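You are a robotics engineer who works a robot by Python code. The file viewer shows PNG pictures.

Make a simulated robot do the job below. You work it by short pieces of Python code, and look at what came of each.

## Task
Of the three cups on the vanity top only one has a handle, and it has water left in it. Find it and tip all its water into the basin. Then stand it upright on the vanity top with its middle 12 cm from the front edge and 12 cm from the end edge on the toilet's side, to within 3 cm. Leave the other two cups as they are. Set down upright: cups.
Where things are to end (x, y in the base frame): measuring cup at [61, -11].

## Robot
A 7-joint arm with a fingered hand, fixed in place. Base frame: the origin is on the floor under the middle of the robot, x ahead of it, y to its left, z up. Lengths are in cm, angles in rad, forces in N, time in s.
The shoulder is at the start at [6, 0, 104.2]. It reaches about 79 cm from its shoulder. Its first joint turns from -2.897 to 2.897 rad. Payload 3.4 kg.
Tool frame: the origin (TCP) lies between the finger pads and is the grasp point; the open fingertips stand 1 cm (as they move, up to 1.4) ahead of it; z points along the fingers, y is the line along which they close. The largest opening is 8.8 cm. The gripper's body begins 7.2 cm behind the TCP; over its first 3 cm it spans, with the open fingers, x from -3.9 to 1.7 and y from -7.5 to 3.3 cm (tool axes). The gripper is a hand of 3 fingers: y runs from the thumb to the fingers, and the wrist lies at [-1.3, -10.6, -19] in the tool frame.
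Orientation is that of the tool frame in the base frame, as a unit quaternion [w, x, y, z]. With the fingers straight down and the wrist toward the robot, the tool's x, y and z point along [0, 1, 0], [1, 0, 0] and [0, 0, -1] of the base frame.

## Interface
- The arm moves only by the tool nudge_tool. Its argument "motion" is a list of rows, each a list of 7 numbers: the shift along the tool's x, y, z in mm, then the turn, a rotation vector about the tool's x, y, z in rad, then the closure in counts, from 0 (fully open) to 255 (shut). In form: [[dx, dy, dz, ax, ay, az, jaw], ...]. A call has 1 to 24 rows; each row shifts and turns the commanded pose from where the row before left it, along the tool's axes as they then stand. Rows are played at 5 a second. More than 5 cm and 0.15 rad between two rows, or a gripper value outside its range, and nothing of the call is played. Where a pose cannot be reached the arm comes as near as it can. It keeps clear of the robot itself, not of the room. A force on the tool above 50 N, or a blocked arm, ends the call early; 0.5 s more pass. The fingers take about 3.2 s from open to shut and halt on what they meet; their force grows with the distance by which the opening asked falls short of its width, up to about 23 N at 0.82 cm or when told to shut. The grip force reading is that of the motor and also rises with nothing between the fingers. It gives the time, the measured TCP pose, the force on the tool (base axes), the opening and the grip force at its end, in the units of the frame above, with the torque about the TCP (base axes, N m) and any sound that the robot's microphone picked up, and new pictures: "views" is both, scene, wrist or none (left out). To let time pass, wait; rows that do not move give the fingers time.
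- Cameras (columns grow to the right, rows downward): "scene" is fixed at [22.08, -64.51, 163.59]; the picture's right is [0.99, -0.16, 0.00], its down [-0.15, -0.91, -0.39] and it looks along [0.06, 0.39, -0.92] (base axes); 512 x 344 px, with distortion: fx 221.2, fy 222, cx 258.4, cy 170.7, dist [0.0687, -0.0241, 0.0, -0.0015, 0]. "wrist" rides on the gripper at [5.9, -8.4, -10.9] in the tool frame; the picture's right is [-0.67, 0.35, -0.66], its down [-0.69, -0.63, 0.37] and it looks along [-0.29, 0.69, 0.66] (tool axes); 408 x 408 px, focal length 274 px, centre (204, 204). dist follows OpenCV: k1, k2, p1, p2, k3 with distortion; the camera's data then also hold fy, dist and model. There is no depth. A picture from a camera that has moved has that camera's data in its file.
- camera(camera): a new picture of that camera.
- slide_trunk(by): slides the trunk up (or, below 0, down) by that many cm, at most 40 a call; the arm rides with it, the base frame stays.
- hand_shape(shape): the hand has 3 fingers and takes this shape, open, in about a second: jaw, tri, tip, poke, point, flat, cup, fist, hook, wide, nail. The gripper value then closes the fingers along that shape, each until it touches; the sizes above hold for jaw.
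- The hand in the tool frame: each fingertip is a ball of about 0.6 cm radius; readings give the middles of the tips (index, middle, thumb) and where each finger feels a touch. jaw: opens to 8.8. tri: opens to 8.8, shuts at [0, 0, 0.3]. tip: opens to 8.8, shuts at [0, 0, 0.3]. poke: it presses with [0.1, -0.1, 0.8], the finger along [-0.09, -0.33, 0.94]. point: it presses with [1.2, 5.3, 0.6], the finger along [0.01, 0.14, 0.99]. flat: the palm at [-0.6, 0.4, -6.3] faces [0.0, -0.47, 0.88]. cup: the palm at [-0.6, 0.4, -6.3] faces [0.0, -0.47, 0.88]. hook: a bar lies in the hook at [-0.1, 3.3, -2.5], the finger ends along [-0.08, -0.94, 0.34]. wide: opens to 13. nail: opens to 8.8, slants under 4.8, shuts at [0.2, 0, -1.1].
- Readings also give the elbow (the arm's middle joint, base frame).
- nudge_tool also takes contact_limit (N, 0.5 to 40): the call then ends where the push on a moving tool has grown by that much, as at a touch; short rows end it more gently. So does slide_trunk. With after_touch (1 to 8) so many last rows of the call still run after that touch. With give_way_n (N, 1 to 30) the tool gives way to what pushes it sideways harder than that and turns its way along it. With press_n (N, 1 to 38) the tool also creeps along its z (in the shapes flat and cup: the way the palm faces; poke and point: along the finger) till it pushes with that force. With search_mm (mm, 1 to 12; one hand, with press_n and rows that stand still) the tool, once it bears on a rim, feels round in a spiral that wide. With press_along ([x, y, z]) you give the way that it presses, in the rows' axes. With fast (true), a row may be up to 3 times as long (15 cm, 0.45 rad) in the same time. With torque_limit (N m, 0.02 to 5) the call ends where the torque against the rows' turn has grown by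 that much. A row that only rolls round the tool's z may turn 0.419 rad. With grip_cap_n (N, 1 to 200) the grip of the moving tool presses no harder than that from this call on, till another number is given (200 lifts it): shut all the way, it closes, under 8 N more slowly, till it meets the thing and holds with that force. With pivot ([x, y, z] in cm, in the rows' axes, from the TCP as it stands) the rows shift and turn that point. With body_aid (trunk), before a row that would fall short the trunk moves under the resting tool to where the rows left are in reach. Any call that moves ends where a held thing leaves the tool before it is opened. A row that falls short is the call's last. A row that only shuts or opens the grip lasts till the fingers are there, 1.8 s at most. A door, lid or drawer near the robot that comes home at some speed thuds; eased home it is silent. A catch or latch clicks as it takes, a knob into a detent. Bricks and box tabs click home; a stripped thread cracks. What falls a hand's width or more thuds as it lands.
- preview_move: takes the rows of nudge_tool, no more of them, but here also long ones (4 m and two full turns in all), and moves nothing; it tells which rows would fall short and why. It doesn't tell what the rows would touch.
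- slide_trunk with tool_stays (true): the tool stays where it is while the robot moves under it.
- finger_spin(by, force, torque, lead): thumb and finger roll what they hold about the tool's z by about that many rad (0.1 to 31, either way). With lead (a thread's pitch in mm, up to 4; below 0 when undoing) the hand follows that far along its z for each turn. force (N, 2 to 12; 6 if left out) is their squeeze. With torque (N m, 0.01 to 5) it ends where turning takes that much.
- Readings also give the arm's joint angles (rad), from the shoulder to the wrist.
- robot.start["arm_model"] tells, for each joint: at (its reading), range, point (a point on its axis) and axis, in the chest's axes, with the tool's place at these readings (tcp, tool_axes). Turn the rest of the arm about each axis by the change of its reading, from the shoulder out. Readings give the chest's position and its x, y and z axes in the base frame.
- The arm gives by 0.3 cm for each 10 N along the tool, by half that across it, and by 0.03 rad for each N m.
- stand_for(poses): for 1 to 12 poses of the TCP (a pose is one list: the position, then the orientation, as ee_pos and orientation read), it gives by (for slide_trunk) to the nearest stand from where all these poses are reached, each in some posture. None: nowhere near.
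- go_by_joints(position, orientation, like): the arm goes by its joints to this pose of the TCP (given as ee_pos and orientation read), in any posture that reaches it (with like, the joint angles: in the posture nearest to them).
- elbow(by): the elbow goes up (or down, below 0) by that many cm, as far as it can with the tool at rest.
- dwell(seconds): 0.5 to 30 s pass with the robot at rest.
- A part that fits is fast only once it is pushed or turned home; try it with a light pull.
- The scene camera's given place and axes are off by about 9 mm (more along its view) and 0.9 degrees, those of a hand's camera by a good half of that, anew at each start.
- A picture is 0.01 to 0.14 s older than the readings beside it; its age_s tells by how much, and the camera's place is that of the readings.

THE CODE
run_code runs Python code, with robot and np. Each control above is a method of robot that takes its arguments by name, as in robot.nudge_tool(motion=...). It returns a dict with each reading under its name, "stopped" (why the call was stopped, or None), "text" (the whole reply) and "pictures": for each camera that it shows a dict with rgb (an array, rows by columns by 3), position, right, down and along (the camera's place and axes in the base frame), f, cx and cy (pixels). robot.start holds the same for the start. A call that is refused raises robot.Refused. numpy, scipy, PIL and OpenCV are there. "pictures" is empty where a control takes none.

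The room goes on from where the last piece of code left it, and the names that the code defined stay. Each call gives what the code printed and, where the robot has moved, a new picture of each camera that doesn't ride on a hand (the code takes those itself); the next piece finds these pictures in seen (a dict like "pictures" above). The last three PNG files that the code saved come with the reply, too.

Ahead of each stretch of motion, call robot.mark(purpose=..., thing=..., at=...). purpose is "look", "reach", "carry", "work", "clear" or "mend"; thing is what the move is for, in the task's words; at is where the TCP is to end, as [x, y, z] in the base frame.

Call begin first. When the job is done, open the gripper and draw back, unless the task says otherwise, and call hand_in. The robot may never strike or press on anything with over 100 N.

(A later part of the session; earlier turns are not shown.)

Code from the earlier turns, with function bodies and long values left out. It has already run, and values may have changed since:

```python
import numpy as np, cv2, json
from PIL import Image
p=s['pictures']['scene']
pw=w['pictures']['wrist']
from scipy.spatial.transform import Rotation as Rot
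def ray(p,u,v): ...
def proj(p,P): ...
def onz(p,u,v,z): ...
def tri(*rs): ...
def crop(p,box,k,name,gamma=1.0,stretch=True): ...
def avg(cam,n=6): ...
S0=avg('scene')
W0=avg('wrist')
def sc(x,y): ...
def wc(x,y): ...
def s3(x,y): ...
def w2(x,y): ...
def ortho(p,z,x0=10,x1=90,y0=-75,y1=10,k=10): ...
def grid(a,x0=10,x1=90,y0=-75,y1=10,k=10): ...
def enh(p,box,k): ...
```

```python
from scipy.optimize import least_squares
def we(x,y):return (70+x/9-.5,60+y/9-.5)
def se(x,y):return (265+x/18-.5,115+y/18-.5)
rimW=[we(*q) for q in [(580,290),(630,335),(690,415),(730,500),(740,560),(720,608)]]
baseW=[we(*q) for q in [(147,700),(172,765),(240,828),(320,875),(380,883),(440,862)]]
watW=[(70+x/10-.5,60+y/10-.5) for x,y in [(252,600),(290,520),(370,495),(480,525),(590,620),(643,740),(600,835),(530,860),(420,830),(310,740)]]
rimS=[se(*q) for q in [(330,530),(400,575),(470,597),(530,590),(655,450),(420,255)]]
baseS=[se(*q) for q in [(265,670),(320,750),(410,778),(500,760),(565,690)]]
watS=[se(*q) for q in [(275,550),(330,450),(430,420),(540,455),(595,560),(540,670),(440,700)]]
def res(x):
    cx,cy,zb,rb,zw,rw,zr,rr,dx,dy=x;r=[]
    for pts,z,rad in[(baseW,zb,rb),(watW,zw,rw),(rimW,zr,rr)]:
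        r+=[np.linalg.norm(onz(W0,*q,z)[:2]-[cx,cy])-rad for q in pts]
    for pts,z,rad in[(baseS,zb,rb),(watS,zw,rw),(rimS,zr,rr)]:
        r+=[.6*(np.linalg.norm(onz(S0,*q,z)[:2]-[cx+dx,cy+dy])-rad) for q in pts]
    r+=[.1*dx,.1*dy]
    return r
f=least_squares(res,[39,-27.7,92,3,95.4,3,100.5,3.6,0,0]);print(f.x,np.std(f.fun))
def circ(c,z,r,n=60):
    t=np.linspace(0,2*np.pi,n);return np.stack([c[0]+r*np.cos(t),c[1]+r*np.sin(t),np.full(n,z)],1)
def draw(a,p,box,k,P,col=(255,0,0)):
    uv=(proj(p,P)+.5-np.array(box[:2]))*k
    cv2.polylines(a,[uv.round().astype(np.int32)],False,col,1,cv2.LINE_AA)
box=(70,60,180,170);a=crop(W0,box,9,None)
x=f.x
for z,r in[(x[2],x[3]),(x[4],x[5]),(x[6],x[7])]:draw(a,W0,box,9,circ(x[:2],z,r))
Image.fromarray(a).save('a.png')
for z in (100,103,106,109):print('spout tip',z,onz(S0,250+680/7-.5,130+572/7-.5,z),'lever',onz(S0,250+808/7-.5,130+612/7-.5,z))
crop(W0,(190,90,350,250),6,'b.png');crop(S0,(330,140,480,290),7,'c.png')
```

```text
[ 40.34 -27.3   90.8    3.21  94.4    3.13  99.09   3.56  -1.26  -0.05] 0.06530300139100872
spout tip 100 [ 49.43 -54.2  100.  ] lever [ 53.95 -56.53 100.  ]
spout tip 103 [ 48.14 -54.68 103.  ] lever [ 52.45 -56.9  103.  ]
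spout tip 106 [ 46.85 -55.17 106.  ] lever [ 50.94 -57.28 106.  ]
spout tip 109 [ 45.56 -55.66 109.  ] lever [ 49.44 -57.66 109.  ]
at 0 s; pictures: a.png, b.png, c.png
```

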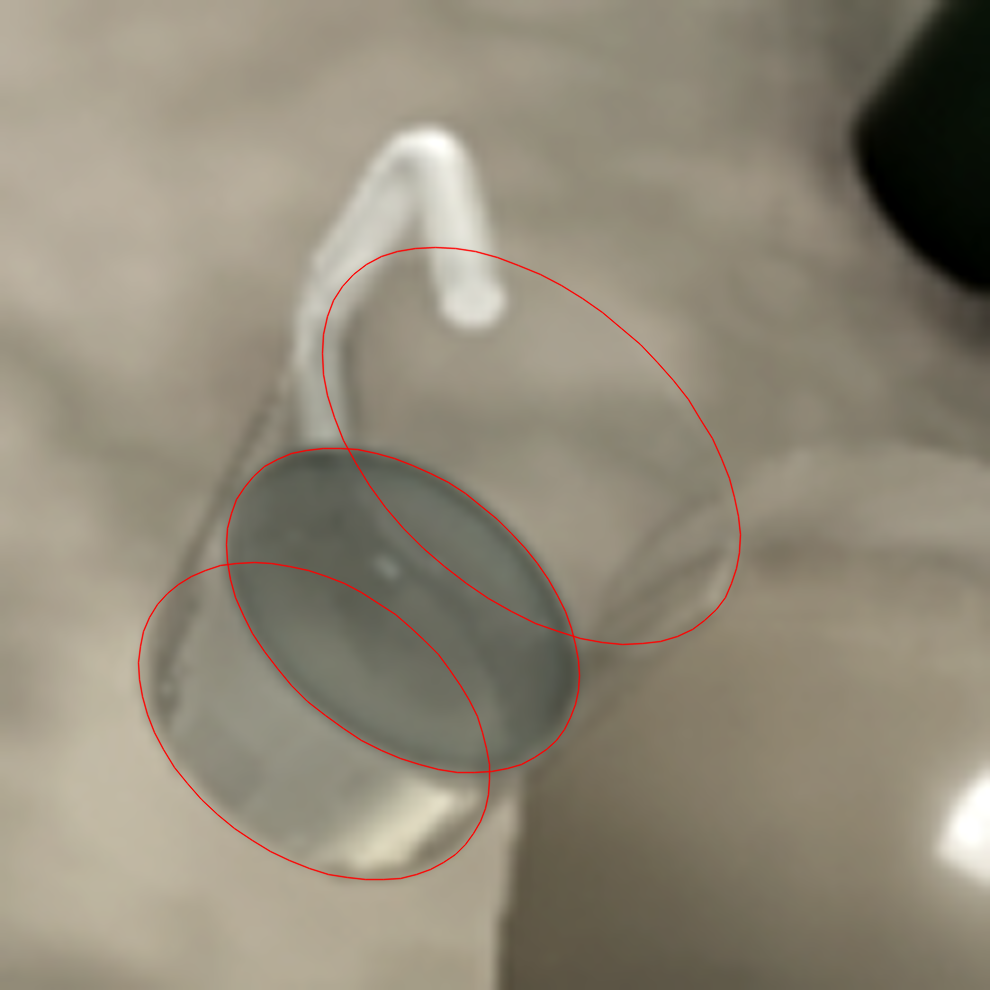

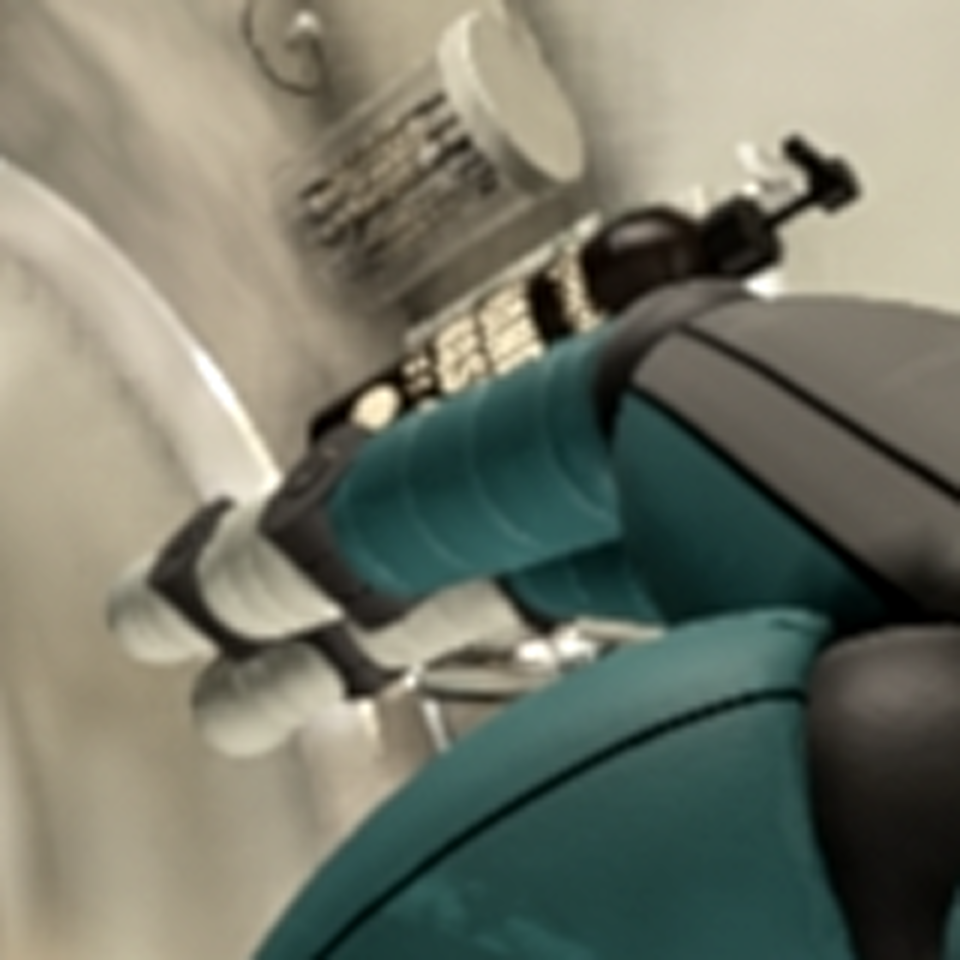

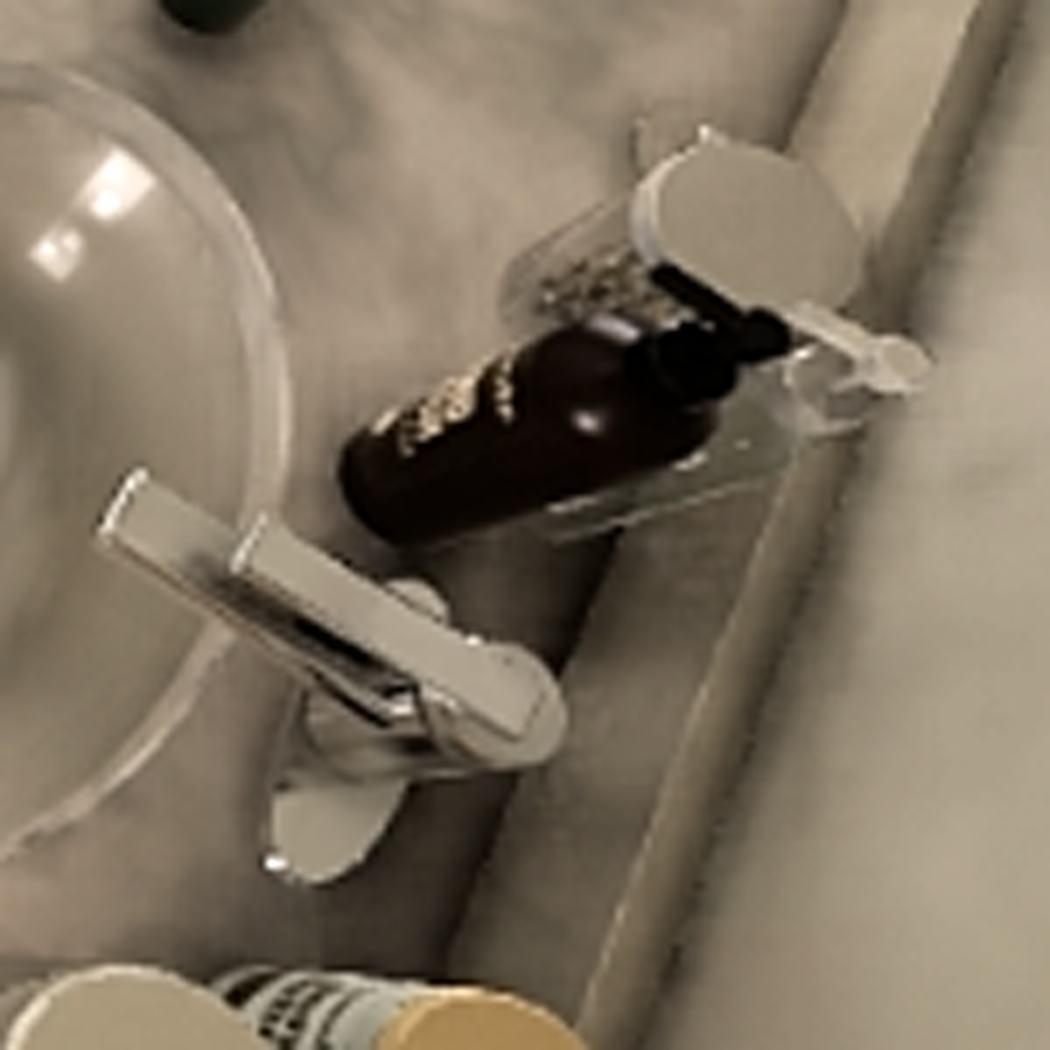

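```python
am=robot.start['arm_model']
q0=np.array(am['at']);PT=np.array(am['point']);AX=np.array(am['axis']);RG=np.array(am['range'])
T0=np.array(am['tcp']);R0=np.array(am['tool_axes']).T
CH=np.array(robot.start['chest position'])
def fk(q,ch=None):
    ch=CH if ch is None else ch
    R=np.eye(3);t=np.zeros(3);pts=[];axs=[]
    for i in range(7):
        pts.append(R@PT[i]+t+ch);axs.append(R@AX[i])
        Ri=Rot.from_rotvec(AX[i]/np.linalg.norm(AX[i])*(q[i]-q0[i])).as_matrix()
        t=t+R@(PT[i]-Ri@PT[i]);R=R@Ri
    return R@T0+t+ch,R@R0,np.array(pts),np.array(axs)
def ik(P,R,q,ch=None):
    q=q.copy()
    for _ in range(60):
        p,r,pts,axs=fk(q,ch)
        e=np.r_[(P-p)/30,Rot.from_matrix(R@r.T).as_rotvec()]
        if np.linalg.norm(e)<1e-4:break
        J=np.vstack([np.cross(axs,p-pts).T/30,axs.T])
        q=np.clip(q+J.T@np.linalg.solve(J@J.T+1e-3*np.eye(6),e),RG[:,0],RG[:,1])
    return q,np.linalg.norm(e)
def Rq(o):return Rot.from_quat([o[1],o[2],o[3],o[0]]).as_matrix()
def qR(R):x=Rot.from_matrix(R).as_quat();return [x[3],x[0],x[1],x[2]]
rad=np.radians
def Rside(az,p):
    d=np.array([np.cos(rad(az)),np.sin(rad(az)),0]);u=np.array([0,0,1.])
    z=d*np.cos(rad(p))-u*np.sin(rad(p));x=u*np.cos(rad(p))+d*np.sin(rad(p))
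    return np.stack([x,np.cross(z,x),z],1)
def Rz(a):return Rot.from_rotvec([0,0,rad(a)]).as_matrix()
def lerp(A,B,n):
    w=Rot.from_matrix(B[1]@A[1].T).as_rotvec()
    return [(A[0]+(B[0]-A[0])*s,Rot.from_rotvec(w*s).as_matrix()@A[1]) for s in np.arange(1,n+1)/n]
def follow(path,q):
    qs=[];er=0
    for P,R in path:
        q,e=ik(P,R,q);qs.append(q);er=max(er,e)
    return np.array(qs),er
START=(np.array(robot.start['ee_pos']),Rq(robot.start['orientation']))
def pourpose(az,p,lip,th,L,yaw=0,up=3.3,r=3.5):
    l=np.array([np.cos(rad(az+lip)),np.sin(rad(az+lip)),0]);ax=np.cross([0,0,1],l)
    M=Rz(yaw)@Rot.from_rotvec(ax*rad(th)).as_matrix()
    return np.array(L)-M@(l*r+np.array([0,0,up])),M@Rside(az,p)
CAM=np.array([5.9,-8.4,-10.9])
for az,p_,lip,yaw in[(45,30,-90,0),(45,25,-90,0),(35,25,-90,0),(35,25,-90,-30),(30,25,-80,-30),(45,25,-90,-40),(65,25,30,0),(65,25,30,40),(65,25,40,30)]:
    G=(np.array([39.5,-27.5,96]),Rside(az,p_))
    qa,e1=follow(lerp(START,G,15),q0)
    pp=[pourpose(az,p_,lip,th,[43,-42,103-5*th/120],yaw*th/120) for th in range(0,121,10)]
    qb,e2=follow(lerp(G,pp[0],5)+pp,qa[-1])
    print(az,p_,lip,yaw,'err',round(e1,3),round(e2,3),'\n  grasp',qa[-1],'elbow',fk(qa[-1])[2][3],'wrist',fk(qa[-1])[2][5],'\n  end',qb[-1],'travel',np.abs(np.diff(qb,axis=0)).sum(0),'\n  wrist',fk(qb[-1])[2][5],'elbow',fk(qb[-1])[2][3],'cam',pp[-1][0]+pp[-1][1]@CAM,'tcp',pp[-1][0])
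```

```text
45 30 -90 0 err 0.0 1.732 
  grasp [ 1.33  0.4   0.18  2.08  1.52  0.99 -1.17] elbow [  9.81 -12.72 126.73] wrist [ 19.94 -32.09 104.38] 
  end [-2.86 -1.47 -2.29  0.03 -2.67 -2.01 -0.8 ] travel [5.5  5.54 9.11 3.92 5.53 5.02 6.02] 
  wrist [ 60.98 -14.88 109.31] elbow [ 31.81  -4.7  104.54] cam [ 47.06 -55.24 104.68] tcp [ 42.22 -41.22 102.68]
45 25 -90 0 err 0.0 3.573 
  grasp [ 1.35  0.45  0.18  2.07  1.55  1.06 -1.18] elbow [  9.82 -13.9  126.01] wrist [ 19.47 -32.56 102.86] 
  end [ 2.86 -1.47  2.57  0.03  2.86 -2.01 -2.39] travel [ 3.01  6.02  8.28  7.74  7.65  4.95 10.27] 
  wrist [ 60.93  15.19 109.11] elbow [ 31.68   5.48 103.94] cam [ 46.06 -55.5  104.98] tcp [ 42.22 -41.22 102.68]
35 25 -90 0 err 0.0 1.482 
  grasp [ 1.34  0.36  0.19  2.22  1.78  0.96 -1.28] elbow [  9.51 -11.84 127.25] wrist [ 18.9  -29.   102.86] 
  end [ 0.74  1.28 -0.52  0.87  1.1   2.01  1.08] travel [1.44 2.44 1.42 4.57 1.74 1.05 3.98] 
  wrist [ 36.73 -44.76  97.43] elbow [ 23.88 -18.61 108.75] cam [ 43.67 -55.83 104.98] tcp [ 42.36 -41.09 102.68]
35 25 -90 -30 err 0.0 0.001 
  grasp [ 1.34  0.36  0.19  2.22  1.78  0.96 -1.28] elbow [  9.51 -11.84 127.25] wrist [ 18.9  -29.   102.86] 
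  end [1.21 1.36 0.02 0.24 1.15 1.94 1.89] travel [0.34 1.11 0.39 1.89 1.08 1.05 3.09] 
  wrist [ 26.22 -53.63 108.42] elbow [ 15.22 -24.47 106.07] cam [ 36.66 -54.31 104.98] tcp [ 42.9  -40.9  102.68]
30 25 -80 -30 err 0.0 0.404 
  grasp [ 1.32  0.32  0.2   2.29  1.91  0.92 -1.33] elbow [  9.44 -10.8  127.76] wrist [ 18.85 -27.2  102.86] 
  end [ 1.03  0.9  -0.41  1.04  1.28  2.01  1.51] travel [0.48 1.54 0.64 2.91 1.64 1.25 3.22] 
  wrist [ 22.5  -49.84 111.23] elbow [ 16.31 -19.89 117.72] cam [ 39.41 -55.11 105.98] tcp [ 42.81 -40.91 102.68]
45 25 -90 -40 err 0.0 0.001 
  grasp [ 1.35  0.45  0.18  2.07  1.55  1.06 -1.18] elbow [  9.82 -13.9  126.01] wrist [ 19.47 -32.56 102.86] 
  end [ 1.21  1.36 -0.    0.24  1.17  1.94  1.89] travel [0.36 1.08 0.42 1.77 0.88 0.95 2.99] 
  wrist [ 26.22 -53.63 108.42] elbow [ 15.22 -24.47 106.07] cam [ 36.66 -54.31 104.98] tcp [ 42.9  -40.9  102.68]
65 25 30 0 err 0.0 1.992 
  grasp [ 1.31  0.65  0.17  1.73  1.22  1.29 -1.03] elbow [ 11.28 -17.69 122.73] wrist [ 22.41 -39.1  102.87] 
  end [ 0.16  0.74 -1.13  1.92  2.44  1.25 -3.  ] travel [1.54 4.97 1.9  5.19 1.76 3.13 6.32] 
  wrist [ 24.17 -33.75 107.96] elbow [ 24.    -5.94 122.24] cam [ 31.32 -34.38  99.61] tcp [ 43.1  -43.1  102.68]
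65 25 30 40 err 0.0 1.091 
  grasp [ 1.31  0.65  0.17  1.73  1.22  1.29 -1.03] elbow [ 11.28 -17.69 122.73] wrist [ 22.41 -39.1  102.87] 
  end [ 1.4   0.86  0.29  1.21  1.3   1.37 -2.9 ] travel [0.43 3.5  0.6  5.4  0.49 1.44 4.57] 
  wrist [ 23.27 -47.79 107.96] elbow [ 10.65 -21.28 118.7 ] cam [ 29.16 -43.67  99.61] tcp [ 43.78 -42.78 102.68]
65 25 40 30 err 0.0 3.124 
  grasp [ 1.31  0.65  0.17  1.73  1.22  1.29 -1.03] elbow [ 11.28 -17.69 122.73] wrist [ 22.41 -39.1  102.87] 
  end [ 2.86 -1.47  1.96  0.03  1.92 -1.98 -3.  ] travel [2.74 6.12 3.34 4.64 3.99 5.74 4.02] 
  wrist [ 61.    14.78 109.61] elbow [ 31.88   4.18 105.51] cam [ 29.69 -44.5   97.93] tcp [ 43.78 -42.78 102.68]
at 0 s; pictures: none, as the robot has not moved
```

```python
R0=Rot.from_matrix(R0).as_matrix()
def ik(P,R,q,ch=None):
    q=q.copy()
    for _ in range(100):
        p,r,pts,axs=fk(q,ch)
        e=np.r_[(P-p)/30,Rot.from_matrix(R@r.T).as_rotvec()]
        if np.linalg.norm(e)<1e-4:break
        J=np.vstack([np.cross(axs,p-pts).T/30,axs.T])
        dq=J.T@np.linalg.solve(J@J.T+1e-3*np.eye(6),e);dq*=min(1,.1/np.abs(dq).max())
        q=np.clip(q+dq,RG[:,0],RG[:,1])
    return q,np.linalg.norm(e)
for az,p_,lip,y0,y1 in[(40,25,-90,-30,-70),(40,25,-80,-30,-80),(30,25,-85,-25,-65),(30,25,-75,-25,-75),(30,20,-80,-25,-65),(30,30,-85,-25,-70)]:
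    G=(np.array([39.5,-27.5,96]),Rside(az,p_))
    qa,e1=follow(lerp(START,G,15),q0)
    pp=[pourpose(az,p_,lip,th,[45,-43,103-6*th/120],y0+(y1-y0)*th/120) for th in range(0,121,10)]
    qb,e2=follow(lerp(G,pp[0],5)+pp,qa[-1])
    print(az,p_,lip,y0,y1,'err',round(e1,3),round(e2,3),'\n  grasp',qa[-1],'elbow',fk(qa[-1])[2][3],'wrist',fk(qa[-1])[2][5],'travel',np.abs(np.diff(qb,axis=0)).sum(0))
    for i in (0,6,9,12):print('   ',i*10,qb[5+i],'wr',fk(qb[5+i])[2][5],'cam',pp[i][0]+pp[i][1]@CAM,'tcp',pp[i][0])
```

```text
40 25 -90 -30 -70 err 0.0 0.0 
  grasp [ 1.34  0.41  0.19  2.15  1.66  1.01 -1.22] elbow [  9.63 -12.88 126.66] wrist [ 19.11 -30.79 102.86] travel [0.57 0.42 0.51 0.65 2.14 1.38 2.96]
    0 [ 1.23  0.42  0.22  1.97  2.23  0.57 -1.29] wr [ 25.09 -32.21 106.56] cam [ 35.66 -32.56 109.65] tcp [ 44.39 -39.55  99.7 ]
    60 [1.08 0.42 0.08 1.67 0.94 0.68 0.98] wr [ 28.23 -36.03 113.99] cam [ 37.76 -41.53 113.63] tcp [ 45.8  -38.46 101.38]
    90 [1.14 0.55 0.07 1.51 1.06 0.96 1.37] wr [ 27.12 -40.3  112.6 ] cam [ 35.78 -46.73 110.4 ] tcp [ 46.13 -39.9  102.  ]
    120 [1.26 0.69 0.13 1.48 1.32 1.12 1.57] wr [ 24.58 -42.92 107.42] cam [ 32.75 -49.45 103.98] tcp [ 45.55 -42.04 101.68]
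40 25 -80 -30 -80 err 0.0 0.0 
  grasp [ 1.34  0.41  0.19  2.15  1.66  1.01 -1.22] elbow [  9.63 -12.88 126.66] wrist [ 19.11 -30.79 102.86] travel [0.73 0.54 0.65 0.85 2.41 1.63 3.17]
    0 [ 1.24  0.41  0.21  1.97  2.21  0.58 -1.28] wr [ 24.5  -32.37 106.56] cam [ 35.07 -32.72 109.65] tcp [ 43.8  -39.71  99.7 ]
    60 [ 0.93  0.42 -0.07  1.58  0.72  0.78  1.23] wr [ 29.92 -36.25 116.52] cam [ 39.27 -41.73 114.63] tcp [ 45.4  -38.41 101.38]
    90 [ 1.02  0.6  -0.07  1.34  0.89  1.12  1.6 ] wr [ 29.03 -41.71 115.51] cam [ 37.45 -47.6  111.55] tcp [ 45.99 -39.85 102.  ]
    120 [1.16 0.74 0.   1.3  1.18 1.27 1.81] wr [ 25.68 -45.24 109.95] cam [ 33.82 -50.74 104.98] tcp [ 45.55 -42.04 101.68]
30 25 -85 -25 -65 err 0.0 0.0 
  grasp [ 1.32  0.32  0.2   2.29  1.91  0.92 -1.33] elbow [  9.45 -10.8  127.76] wrist [ 18.85 -27.2  102.86] travel [0.95 0.52 0.89 0.85 2.55 1.65 3.25]
    0 [ 1.19  0.39  0.21  2.01  2.45  0.53 -1.44] wr [ 25.8  -30.55 106.56] cam [ 36.3  -31.83 109.65] tcp [ 44.39 -39.55  99.7 ]
    60 [1.05 0.4  0.07 1.65 0.78 0.67 1.18] wr [ 29.34 -35.46 115.3 ] cam [ 38.56 -41.36 114.16] tcp [ 45.8  -38.46 101.38]
    90 [1.12 0.56 0.07 1.45 0.93 0.99 1.52] wr [ 28.05 -40.64 114.1 ] cam [ 36.5  -46.99 111.01] tcp [ 46.13 -39.9  102.  ]
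    120 [1.26 0.71 0.14 1.39 1.21 1.17 1.7 ] wr [ 25.06 -44.07 108.72] cam [ 33.25 -50.1  104.51] tcp [ 45.55 -42.04 101.68]
30 25 -75 -25 -75 err 0.0 0.0 
  grasp [ 1.32  0.32  0.2   2.29  1.91  0.92 -1.33] elbow [  9.45 -10.8  127.76] wrist [ 18.85 -27.2  102.86] travel [1.39 0.69 1.35 1.07 2.8  2.01 3.43]
    0 [ 1.2   0.38  0.21  2.02  2.42  0.54 -1.42] wr [ 25.21 -30.71 106.56] cam [ 35.71 -31.99 109.65] tcp [ 43.8  -39.71  99.7 ]
    60 [ 0.86  0.42 -0.12  1.55  0.6   0.8   1.38] wr [ 31.21 -35.71 117.65] cam [ 40.15 -41.57 115.04] tcp [ 45.4  -38.41 101.38]
    90 [ 0.98  0.63 -0.11  1.26  0.81  1.18  1.71] wr [ 30.21 -42.08 116.82] cam [ 38.27 -47.85 112.03] tcp [ 45.99 -39.85 102.  ]
    120 [ 1.14  0.79 -0.02  1.19  1.11  1.35  1.92] wr [ 26.42 -46.43 111.08] cam [ 34.44 -51.37 105.39] tcp [ 45.55 -42.04 101.68]
30 20 -80 -25 -65 err 0.0 0.0 
  grasp [ 1.34  0.38  0.2   2.28  1.94  1.   -1.35] elbow [  9.52 -12.17 127.07] wrist [ 18.39 -27.47 101.29] travel [0.9  0.59 0.89 0.98 2.58 1.84 3.43]
    0 [ 1.22  0.42  0.22  2.03  2.48  0.65 -1.44] wr [ 24.97 -30.66 104.99] cam [ 35.17 -31.97 108.97] tcp [ 44.09 -39.62  99.7 ]
    60 [1.04 0.38 0.07 1.67 0.7  0.65 1.27] wr [ 29.52 -34.8  115.81] cam [ 38.51 -41.   114.42] tcp [ 45.4  -38.41 101.38]
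    90 [1.09 0.56 0.05 1.4  0.82 1.03 1.64] wr [ 28.89 -40.76 115.61] cam [ 37.04 -47.05 111.7 ] tcp [ 45.85 -39.81 102.  ]
    120 [1.22 0.75 0.1  1.26 1.07 1.25 1.88] wr [ 26.03 -45.5  110.81] cam [ 34.01 -50.86 105.45] tcp [ 45.47 -42.   101.68]
30 30 -85 -25 -70 err 0.0 0.0 
  grasp [ 1.3   0.27  0.2   2.29  1.88  0.83 -1.31] elbow [  9.35  -9.49 128.33] wrist [ 19.42 -26.87 104.38] travel [0.96 0.51 0.87 0.87 2.67 1.61 3.16]
    0 [ 1.16  0.36  0.2   1.99  2.4   0.43 -1.41] wr [ 26.46 -30.5  108.08] cam [ 37.2  -31.75 110.26] tcp [ 44.39 -39.55  99.7 ]
    60 [ 0.96  0.43 -0.03  1.58  0.75  0.75  1.21] wr [ 30.04 -36.24 116.01] cam [ 39.39 -41.83 114.4 ] tcp [ 46.   -38.5  101.38]
    90 [ 1.07  0.58 -0.01  1.42  0.97  1.04  1.5 ] wr [ 28.24 -41.19 114.04] cam [ 36.83 -47.34 110.93] tcp [ 46.33 -39.98 102.  ]
    120 [1.22 0.71 0.08 1.42 1.29 1.18 1.63] wr [ 24.85 -43.76 107.91] cam [ 33.13 -49.95 104.14] tcp [ 45.64 -42.09 101.68]
at 0 s; pictures: none, as the robot has not moved
```

```python
last=robot.start
CMD=START
def pose(r):return (np.array(r['ee_pos']),Rq(r['orientation']))
def rows(path,jaw,frm=None):
    P,R=CMD if frm is None else frm;out=[]
    jaw=np.broadcast_to(jaw,(len(path),))
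    for (P2,R2),j in zip(path,jaw):
        out.append([float(v) for v in np.r_[R.T@(P2-P)*10,Rot.from_matrix(R.T@R2).as_rotvec(),j]]);P,R=P2,R2
    return out
def ease(n,a=.25):
    t=(np.arange(n)+.5)/n;v=np.minimum(1,np.minimum(t,1-t)/a);return np.cumsum(v)/v.sum()
def seg(A,B,n,a=.25):
    w=Rot.from_matrix(B[1]@A[1].T).as_rotvec()
    return [(A[0]+(B[0]-A[0])*s,Rot.from_rotvec(w*s).as_matrix()@A[1]) for s in ease(n,a)]
def go(path,jaw,**k):
    global last,CMD
    last=robot.nudge_tool(motion=rows(path,jaw),**k)
    CMD=path[-1] if last['stopped'] is None else pose(last)
    print(last['text']);print('stopped',last['stopped'],'aim',path[-1][0])
    return last
RG_=Rside(40,25);G=(np.array([39.6,-27.5,96.1]),RG_)
PRE=(G[0]-9*RG_[:,2],RG_)
path=seg(START,PRE,14)
rw=rows(path,0);print(np.abs(np.array(rw)).max(0))
pv=robot.preview_move(motion=rw);print(pv['text'])
```

```text
[ 4.83 14.23 20.73  0.05  0.1   0.07  0.  ]
every row is in reach
fingertips at the last pose, as now bent (base frame): [[37.0, -36.3, 100.4], [36.6, -36.7, 99.1], [30.4, -28.9, 100.0]]
at 0 s; pictures: scene
```

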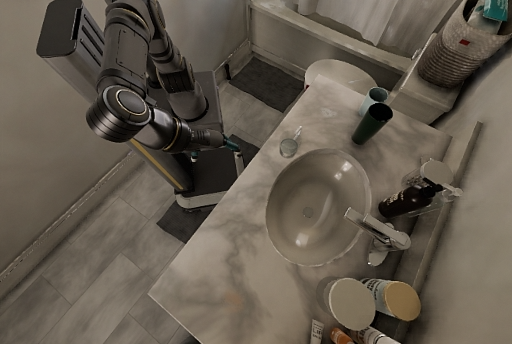

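```python
robot.mark(purpose='reach',thing='measuring cup',at=[float(v) for v in PRE[0]])
go(path,0)
W1=avg('wrist');S1=avg('scene',3)
print({k:v for k,v in W1.items() if k!='rgb'})
box=(0,0,408,408);a=crop(W1,box,3,'w.png')
x=f.x
for z,r in[(x[2],x[3]),(x[4],x[5]),(x[6],x[7])]:draw(a,W1,box,3,circ(x[:2],z,r))
Image.fromarray(a).save('a.png')
```

```text
clock: 4.0
ee_pos: [33.52, -32.81, 100.02]
orientation: [-0.183, 0.793, 0.29, 0.503]
ft_force: [-0.3, -0.1, 0.3]
wrist_torque: [0.01, 0.0, -0.02]
gripper_width: 8.78
grasp_force: 0.1
shape: jaw
fingertips: [[0.49, 4.82, 0.16], [-0.9, 4.97, 0.27], [0.01, -5.04, 0.11]]
joint angles: [1.428, 0.38, 0.059, 2.002, 1.443, 1.173, -1.031]
elbow: [8.0, -12.88, 126.95]
joints allow a turn about the tool's z of: [2.443, -2.269]
trunk travel left (down, up): [-51.5, 7.5]
chest position: [-0.1, 0.03, 104.06]
chest axes: [[1.0, 0.0, 0.0007], [0.0, 1.0, 0.0001], [-0.0007, -0.0001, 1.0]]
stopped None aim [ 33.35 -32.74  99.9 ]
{'position': array([ 22.47, -30.92, 109.97]), 'right': array([-0.45, -0.83, -0.32]), 'down': array([-0.37,  0.51, -0.78]), 'along': array([ 0.81, -0.23, -0.54]), 'f': 274.1, 'cx': 204.0, 'cy': 204.0, 'age_s': 0.047}
at 4 s; pictures: scene, w.png, a.png
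```

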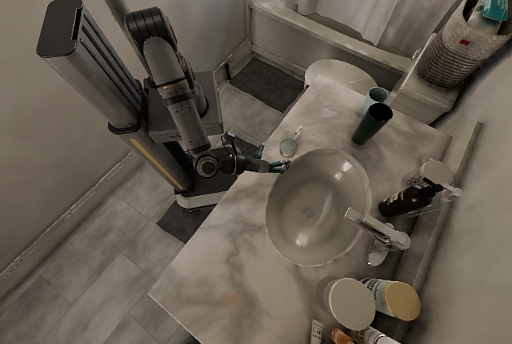

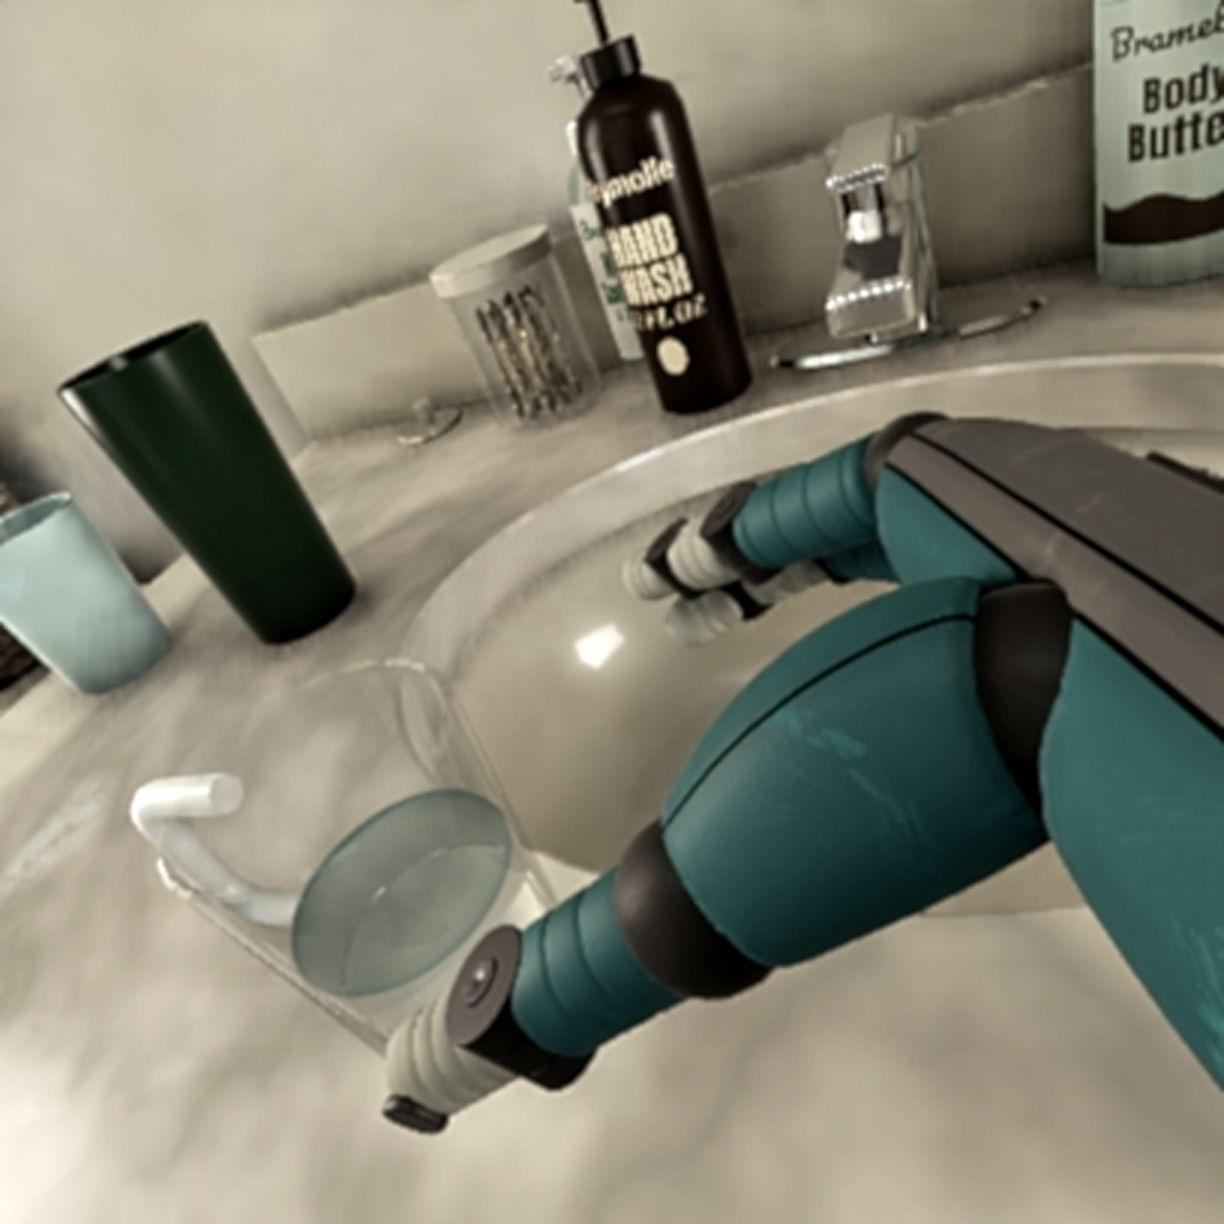

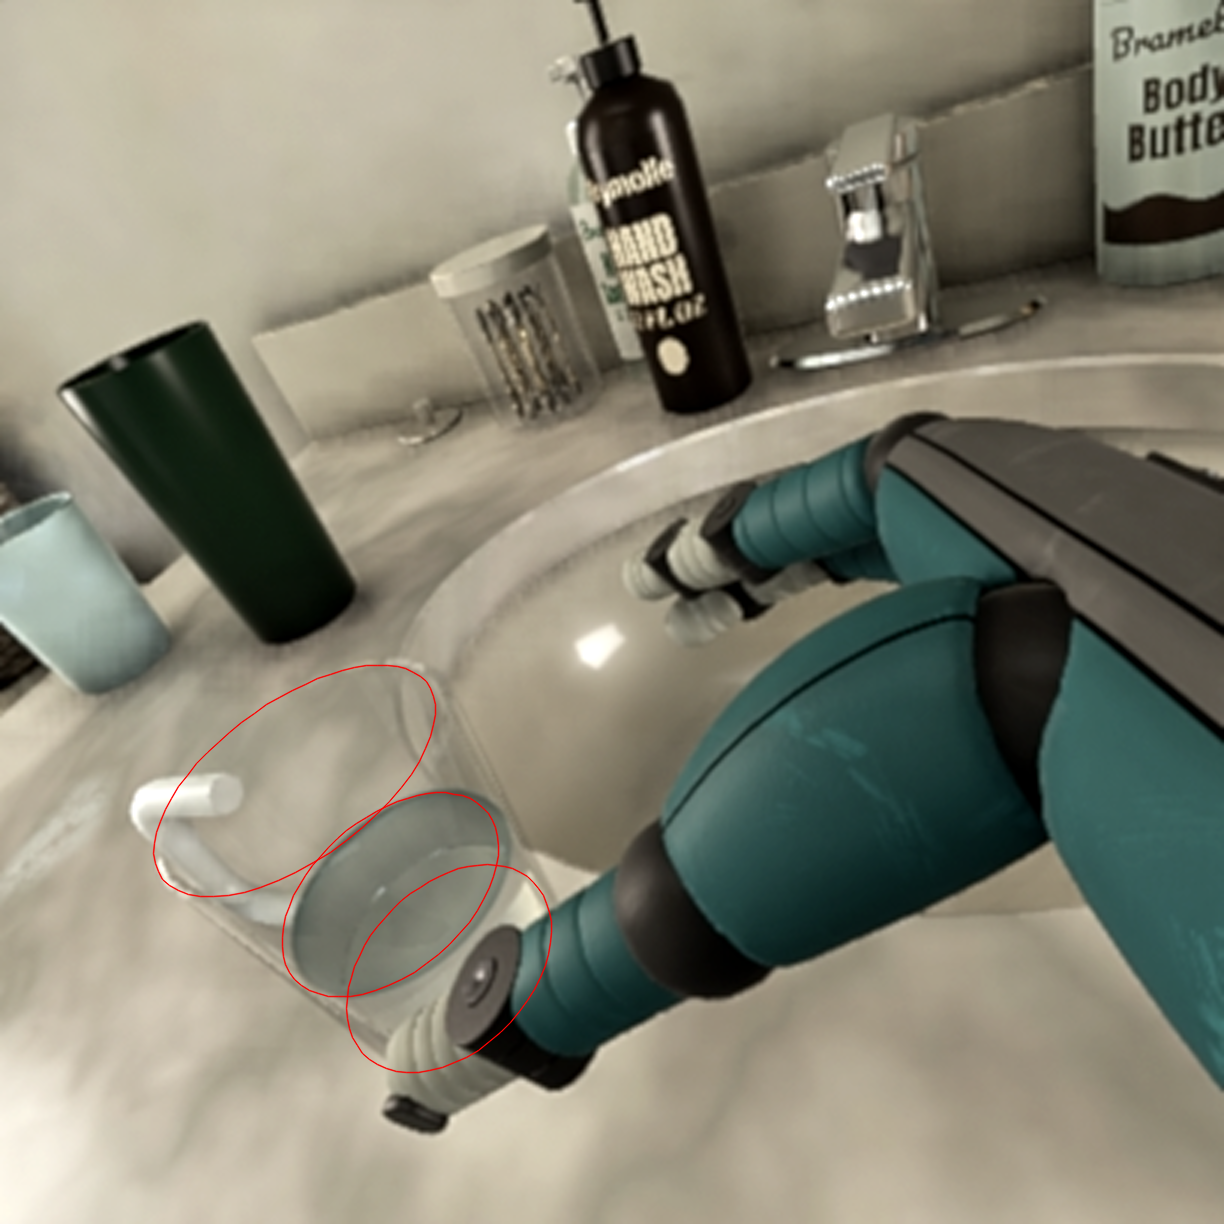

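```python
P1=pose(last)
tips=np.array(last['fingertips'])@P1[1].T+P1[0]
box=(100,140,330,400);a=crop(W1,box,4,None)
for t in tips:
    uv=(proj(W1,t)[0]+.5-box[:2])*4;rr=.6/((t-W1['position'])@W1['along'])*274*4
    cv2.circle(a,tuple(int(v) for v in uv),int(rr),(255,0,0),1);print(proj(W1,t)*3+1.5)
Image.fromarray(a).save('a.png')
crop(W1,(30,200,200,370),6,'b.png')
Image.fromarray(enh(W1,(30,200,200,370),6)).save('c.png')
def w3(x,y):return ray(W1,x/3-.5,y/3-.5)
print('h in',tri(wc(525,338),w3(224,794)),tri(wc(525,338),w3(224,794),sc(555,310)))
print('spout',tri(ray(S0,250+680/7-.5,130+572/7-.5),w3(868,295)),'lever',tri(ray(S0,250+808/7-.5,130+612/7-.5),w3(857,178)))
print('splash corner',tri(w2(510,80),w3(253,338)))
print('dot',tri(ray(W0,190+375/6-.5,90+405/6-.5),w3(673,356)))
```

```text
[[661.99 582.76]]
[[700.64 623.3 ]]
[[ 468.99 1037.95]]
h in (array([ 43.1 , -24.75,  97.74]), [0.10004404815267438, 0.10004404815266878]) (array([ 41.28, -25.18,  99.04]), [0.18814494341817428, 0.2648721256440688, 0.09864051852174187])
spout (array([ 50.07, -53.96,  98.51]), [0.0005808446578657871, 0.0005808446578578134]) lever (array([ 52.9 , -56.77, 102.16]), [0.04353834096865295, 0.04353834096864225])
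splash corner (array([100.56, -32.7 , 100.66]), [0.4959775946304146, 0.49597759463040975])
dot (array([ 63.23, -50.85,  95.75]), [0.43965550019512967, 0.4396555001951417])
at 4 s; pictures: a.png, b.png, c.png
```

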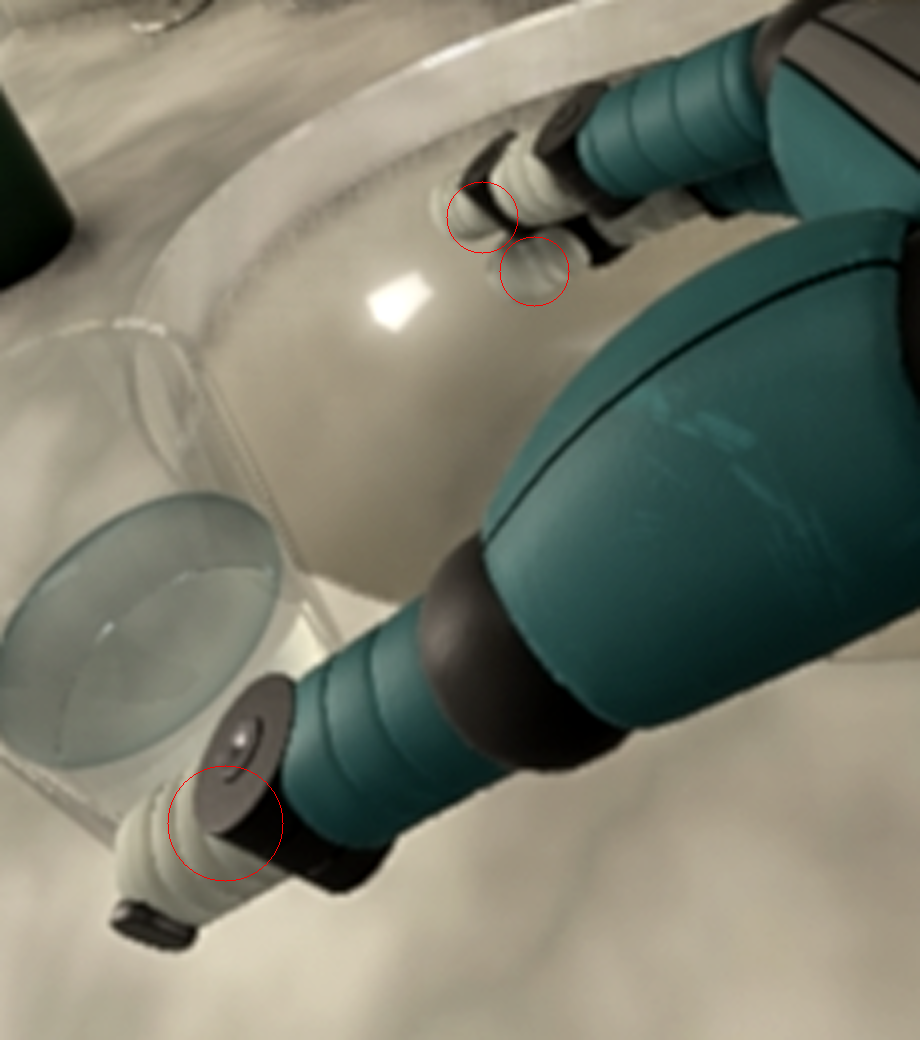

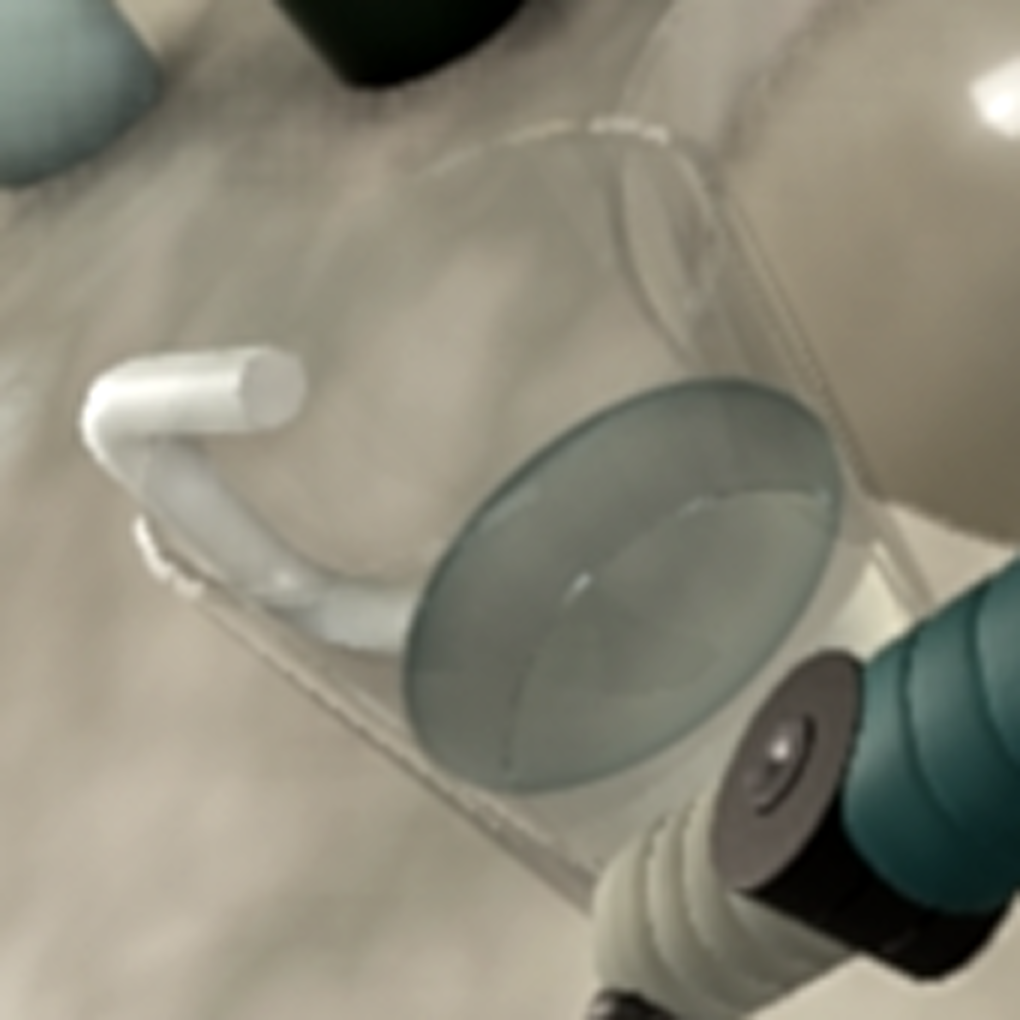

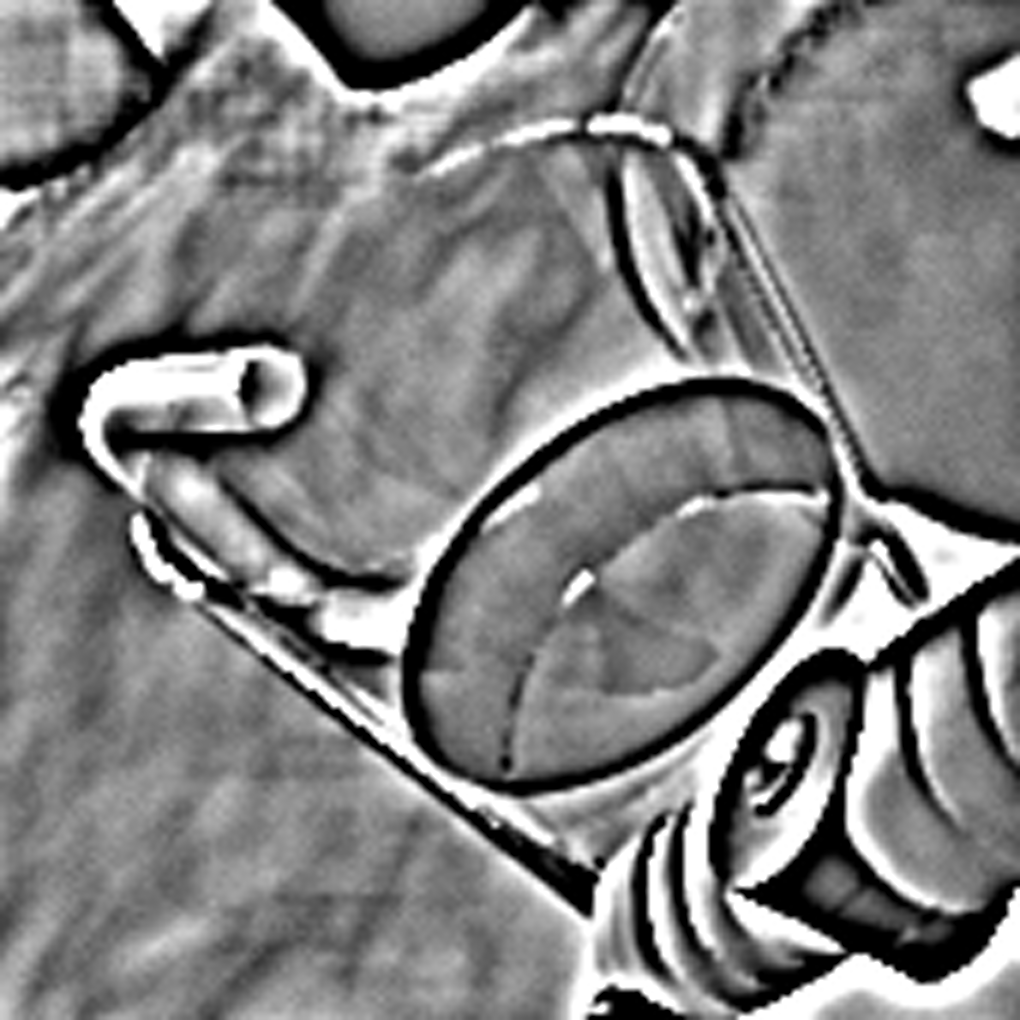

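```python
tips0=np.array(robot.start['fingertips'])@START[1].T+START[0]
out=[]
for S,tp,box in[(S0,tips0,(180,130,260,190)),(S1,tips,(235,120,315,180))]:
    a=crop(S,box,14,None)
    for t in tp:
        uv=(proj(S,t)[0]+.5-box[:2])*14;rr=.6/((t-S['position'])@S['along'])*221*14
        cv2.circle(a,tuple(int(v) for v in uv),int(rr),(255,0,0),1);print(uv)
    out.append(a)
Image.fromarray(out[0]).save('a.png');Image.fromarray(out[1]).save('b.png')
```

```text
[840.14 289.15]
[859.45 360.68]
[274.81 392.05]
[782.6  583.04]
[767.13 626.47]
[439.95 350.37]
at 4 s; pictures: a.png, b.png
```

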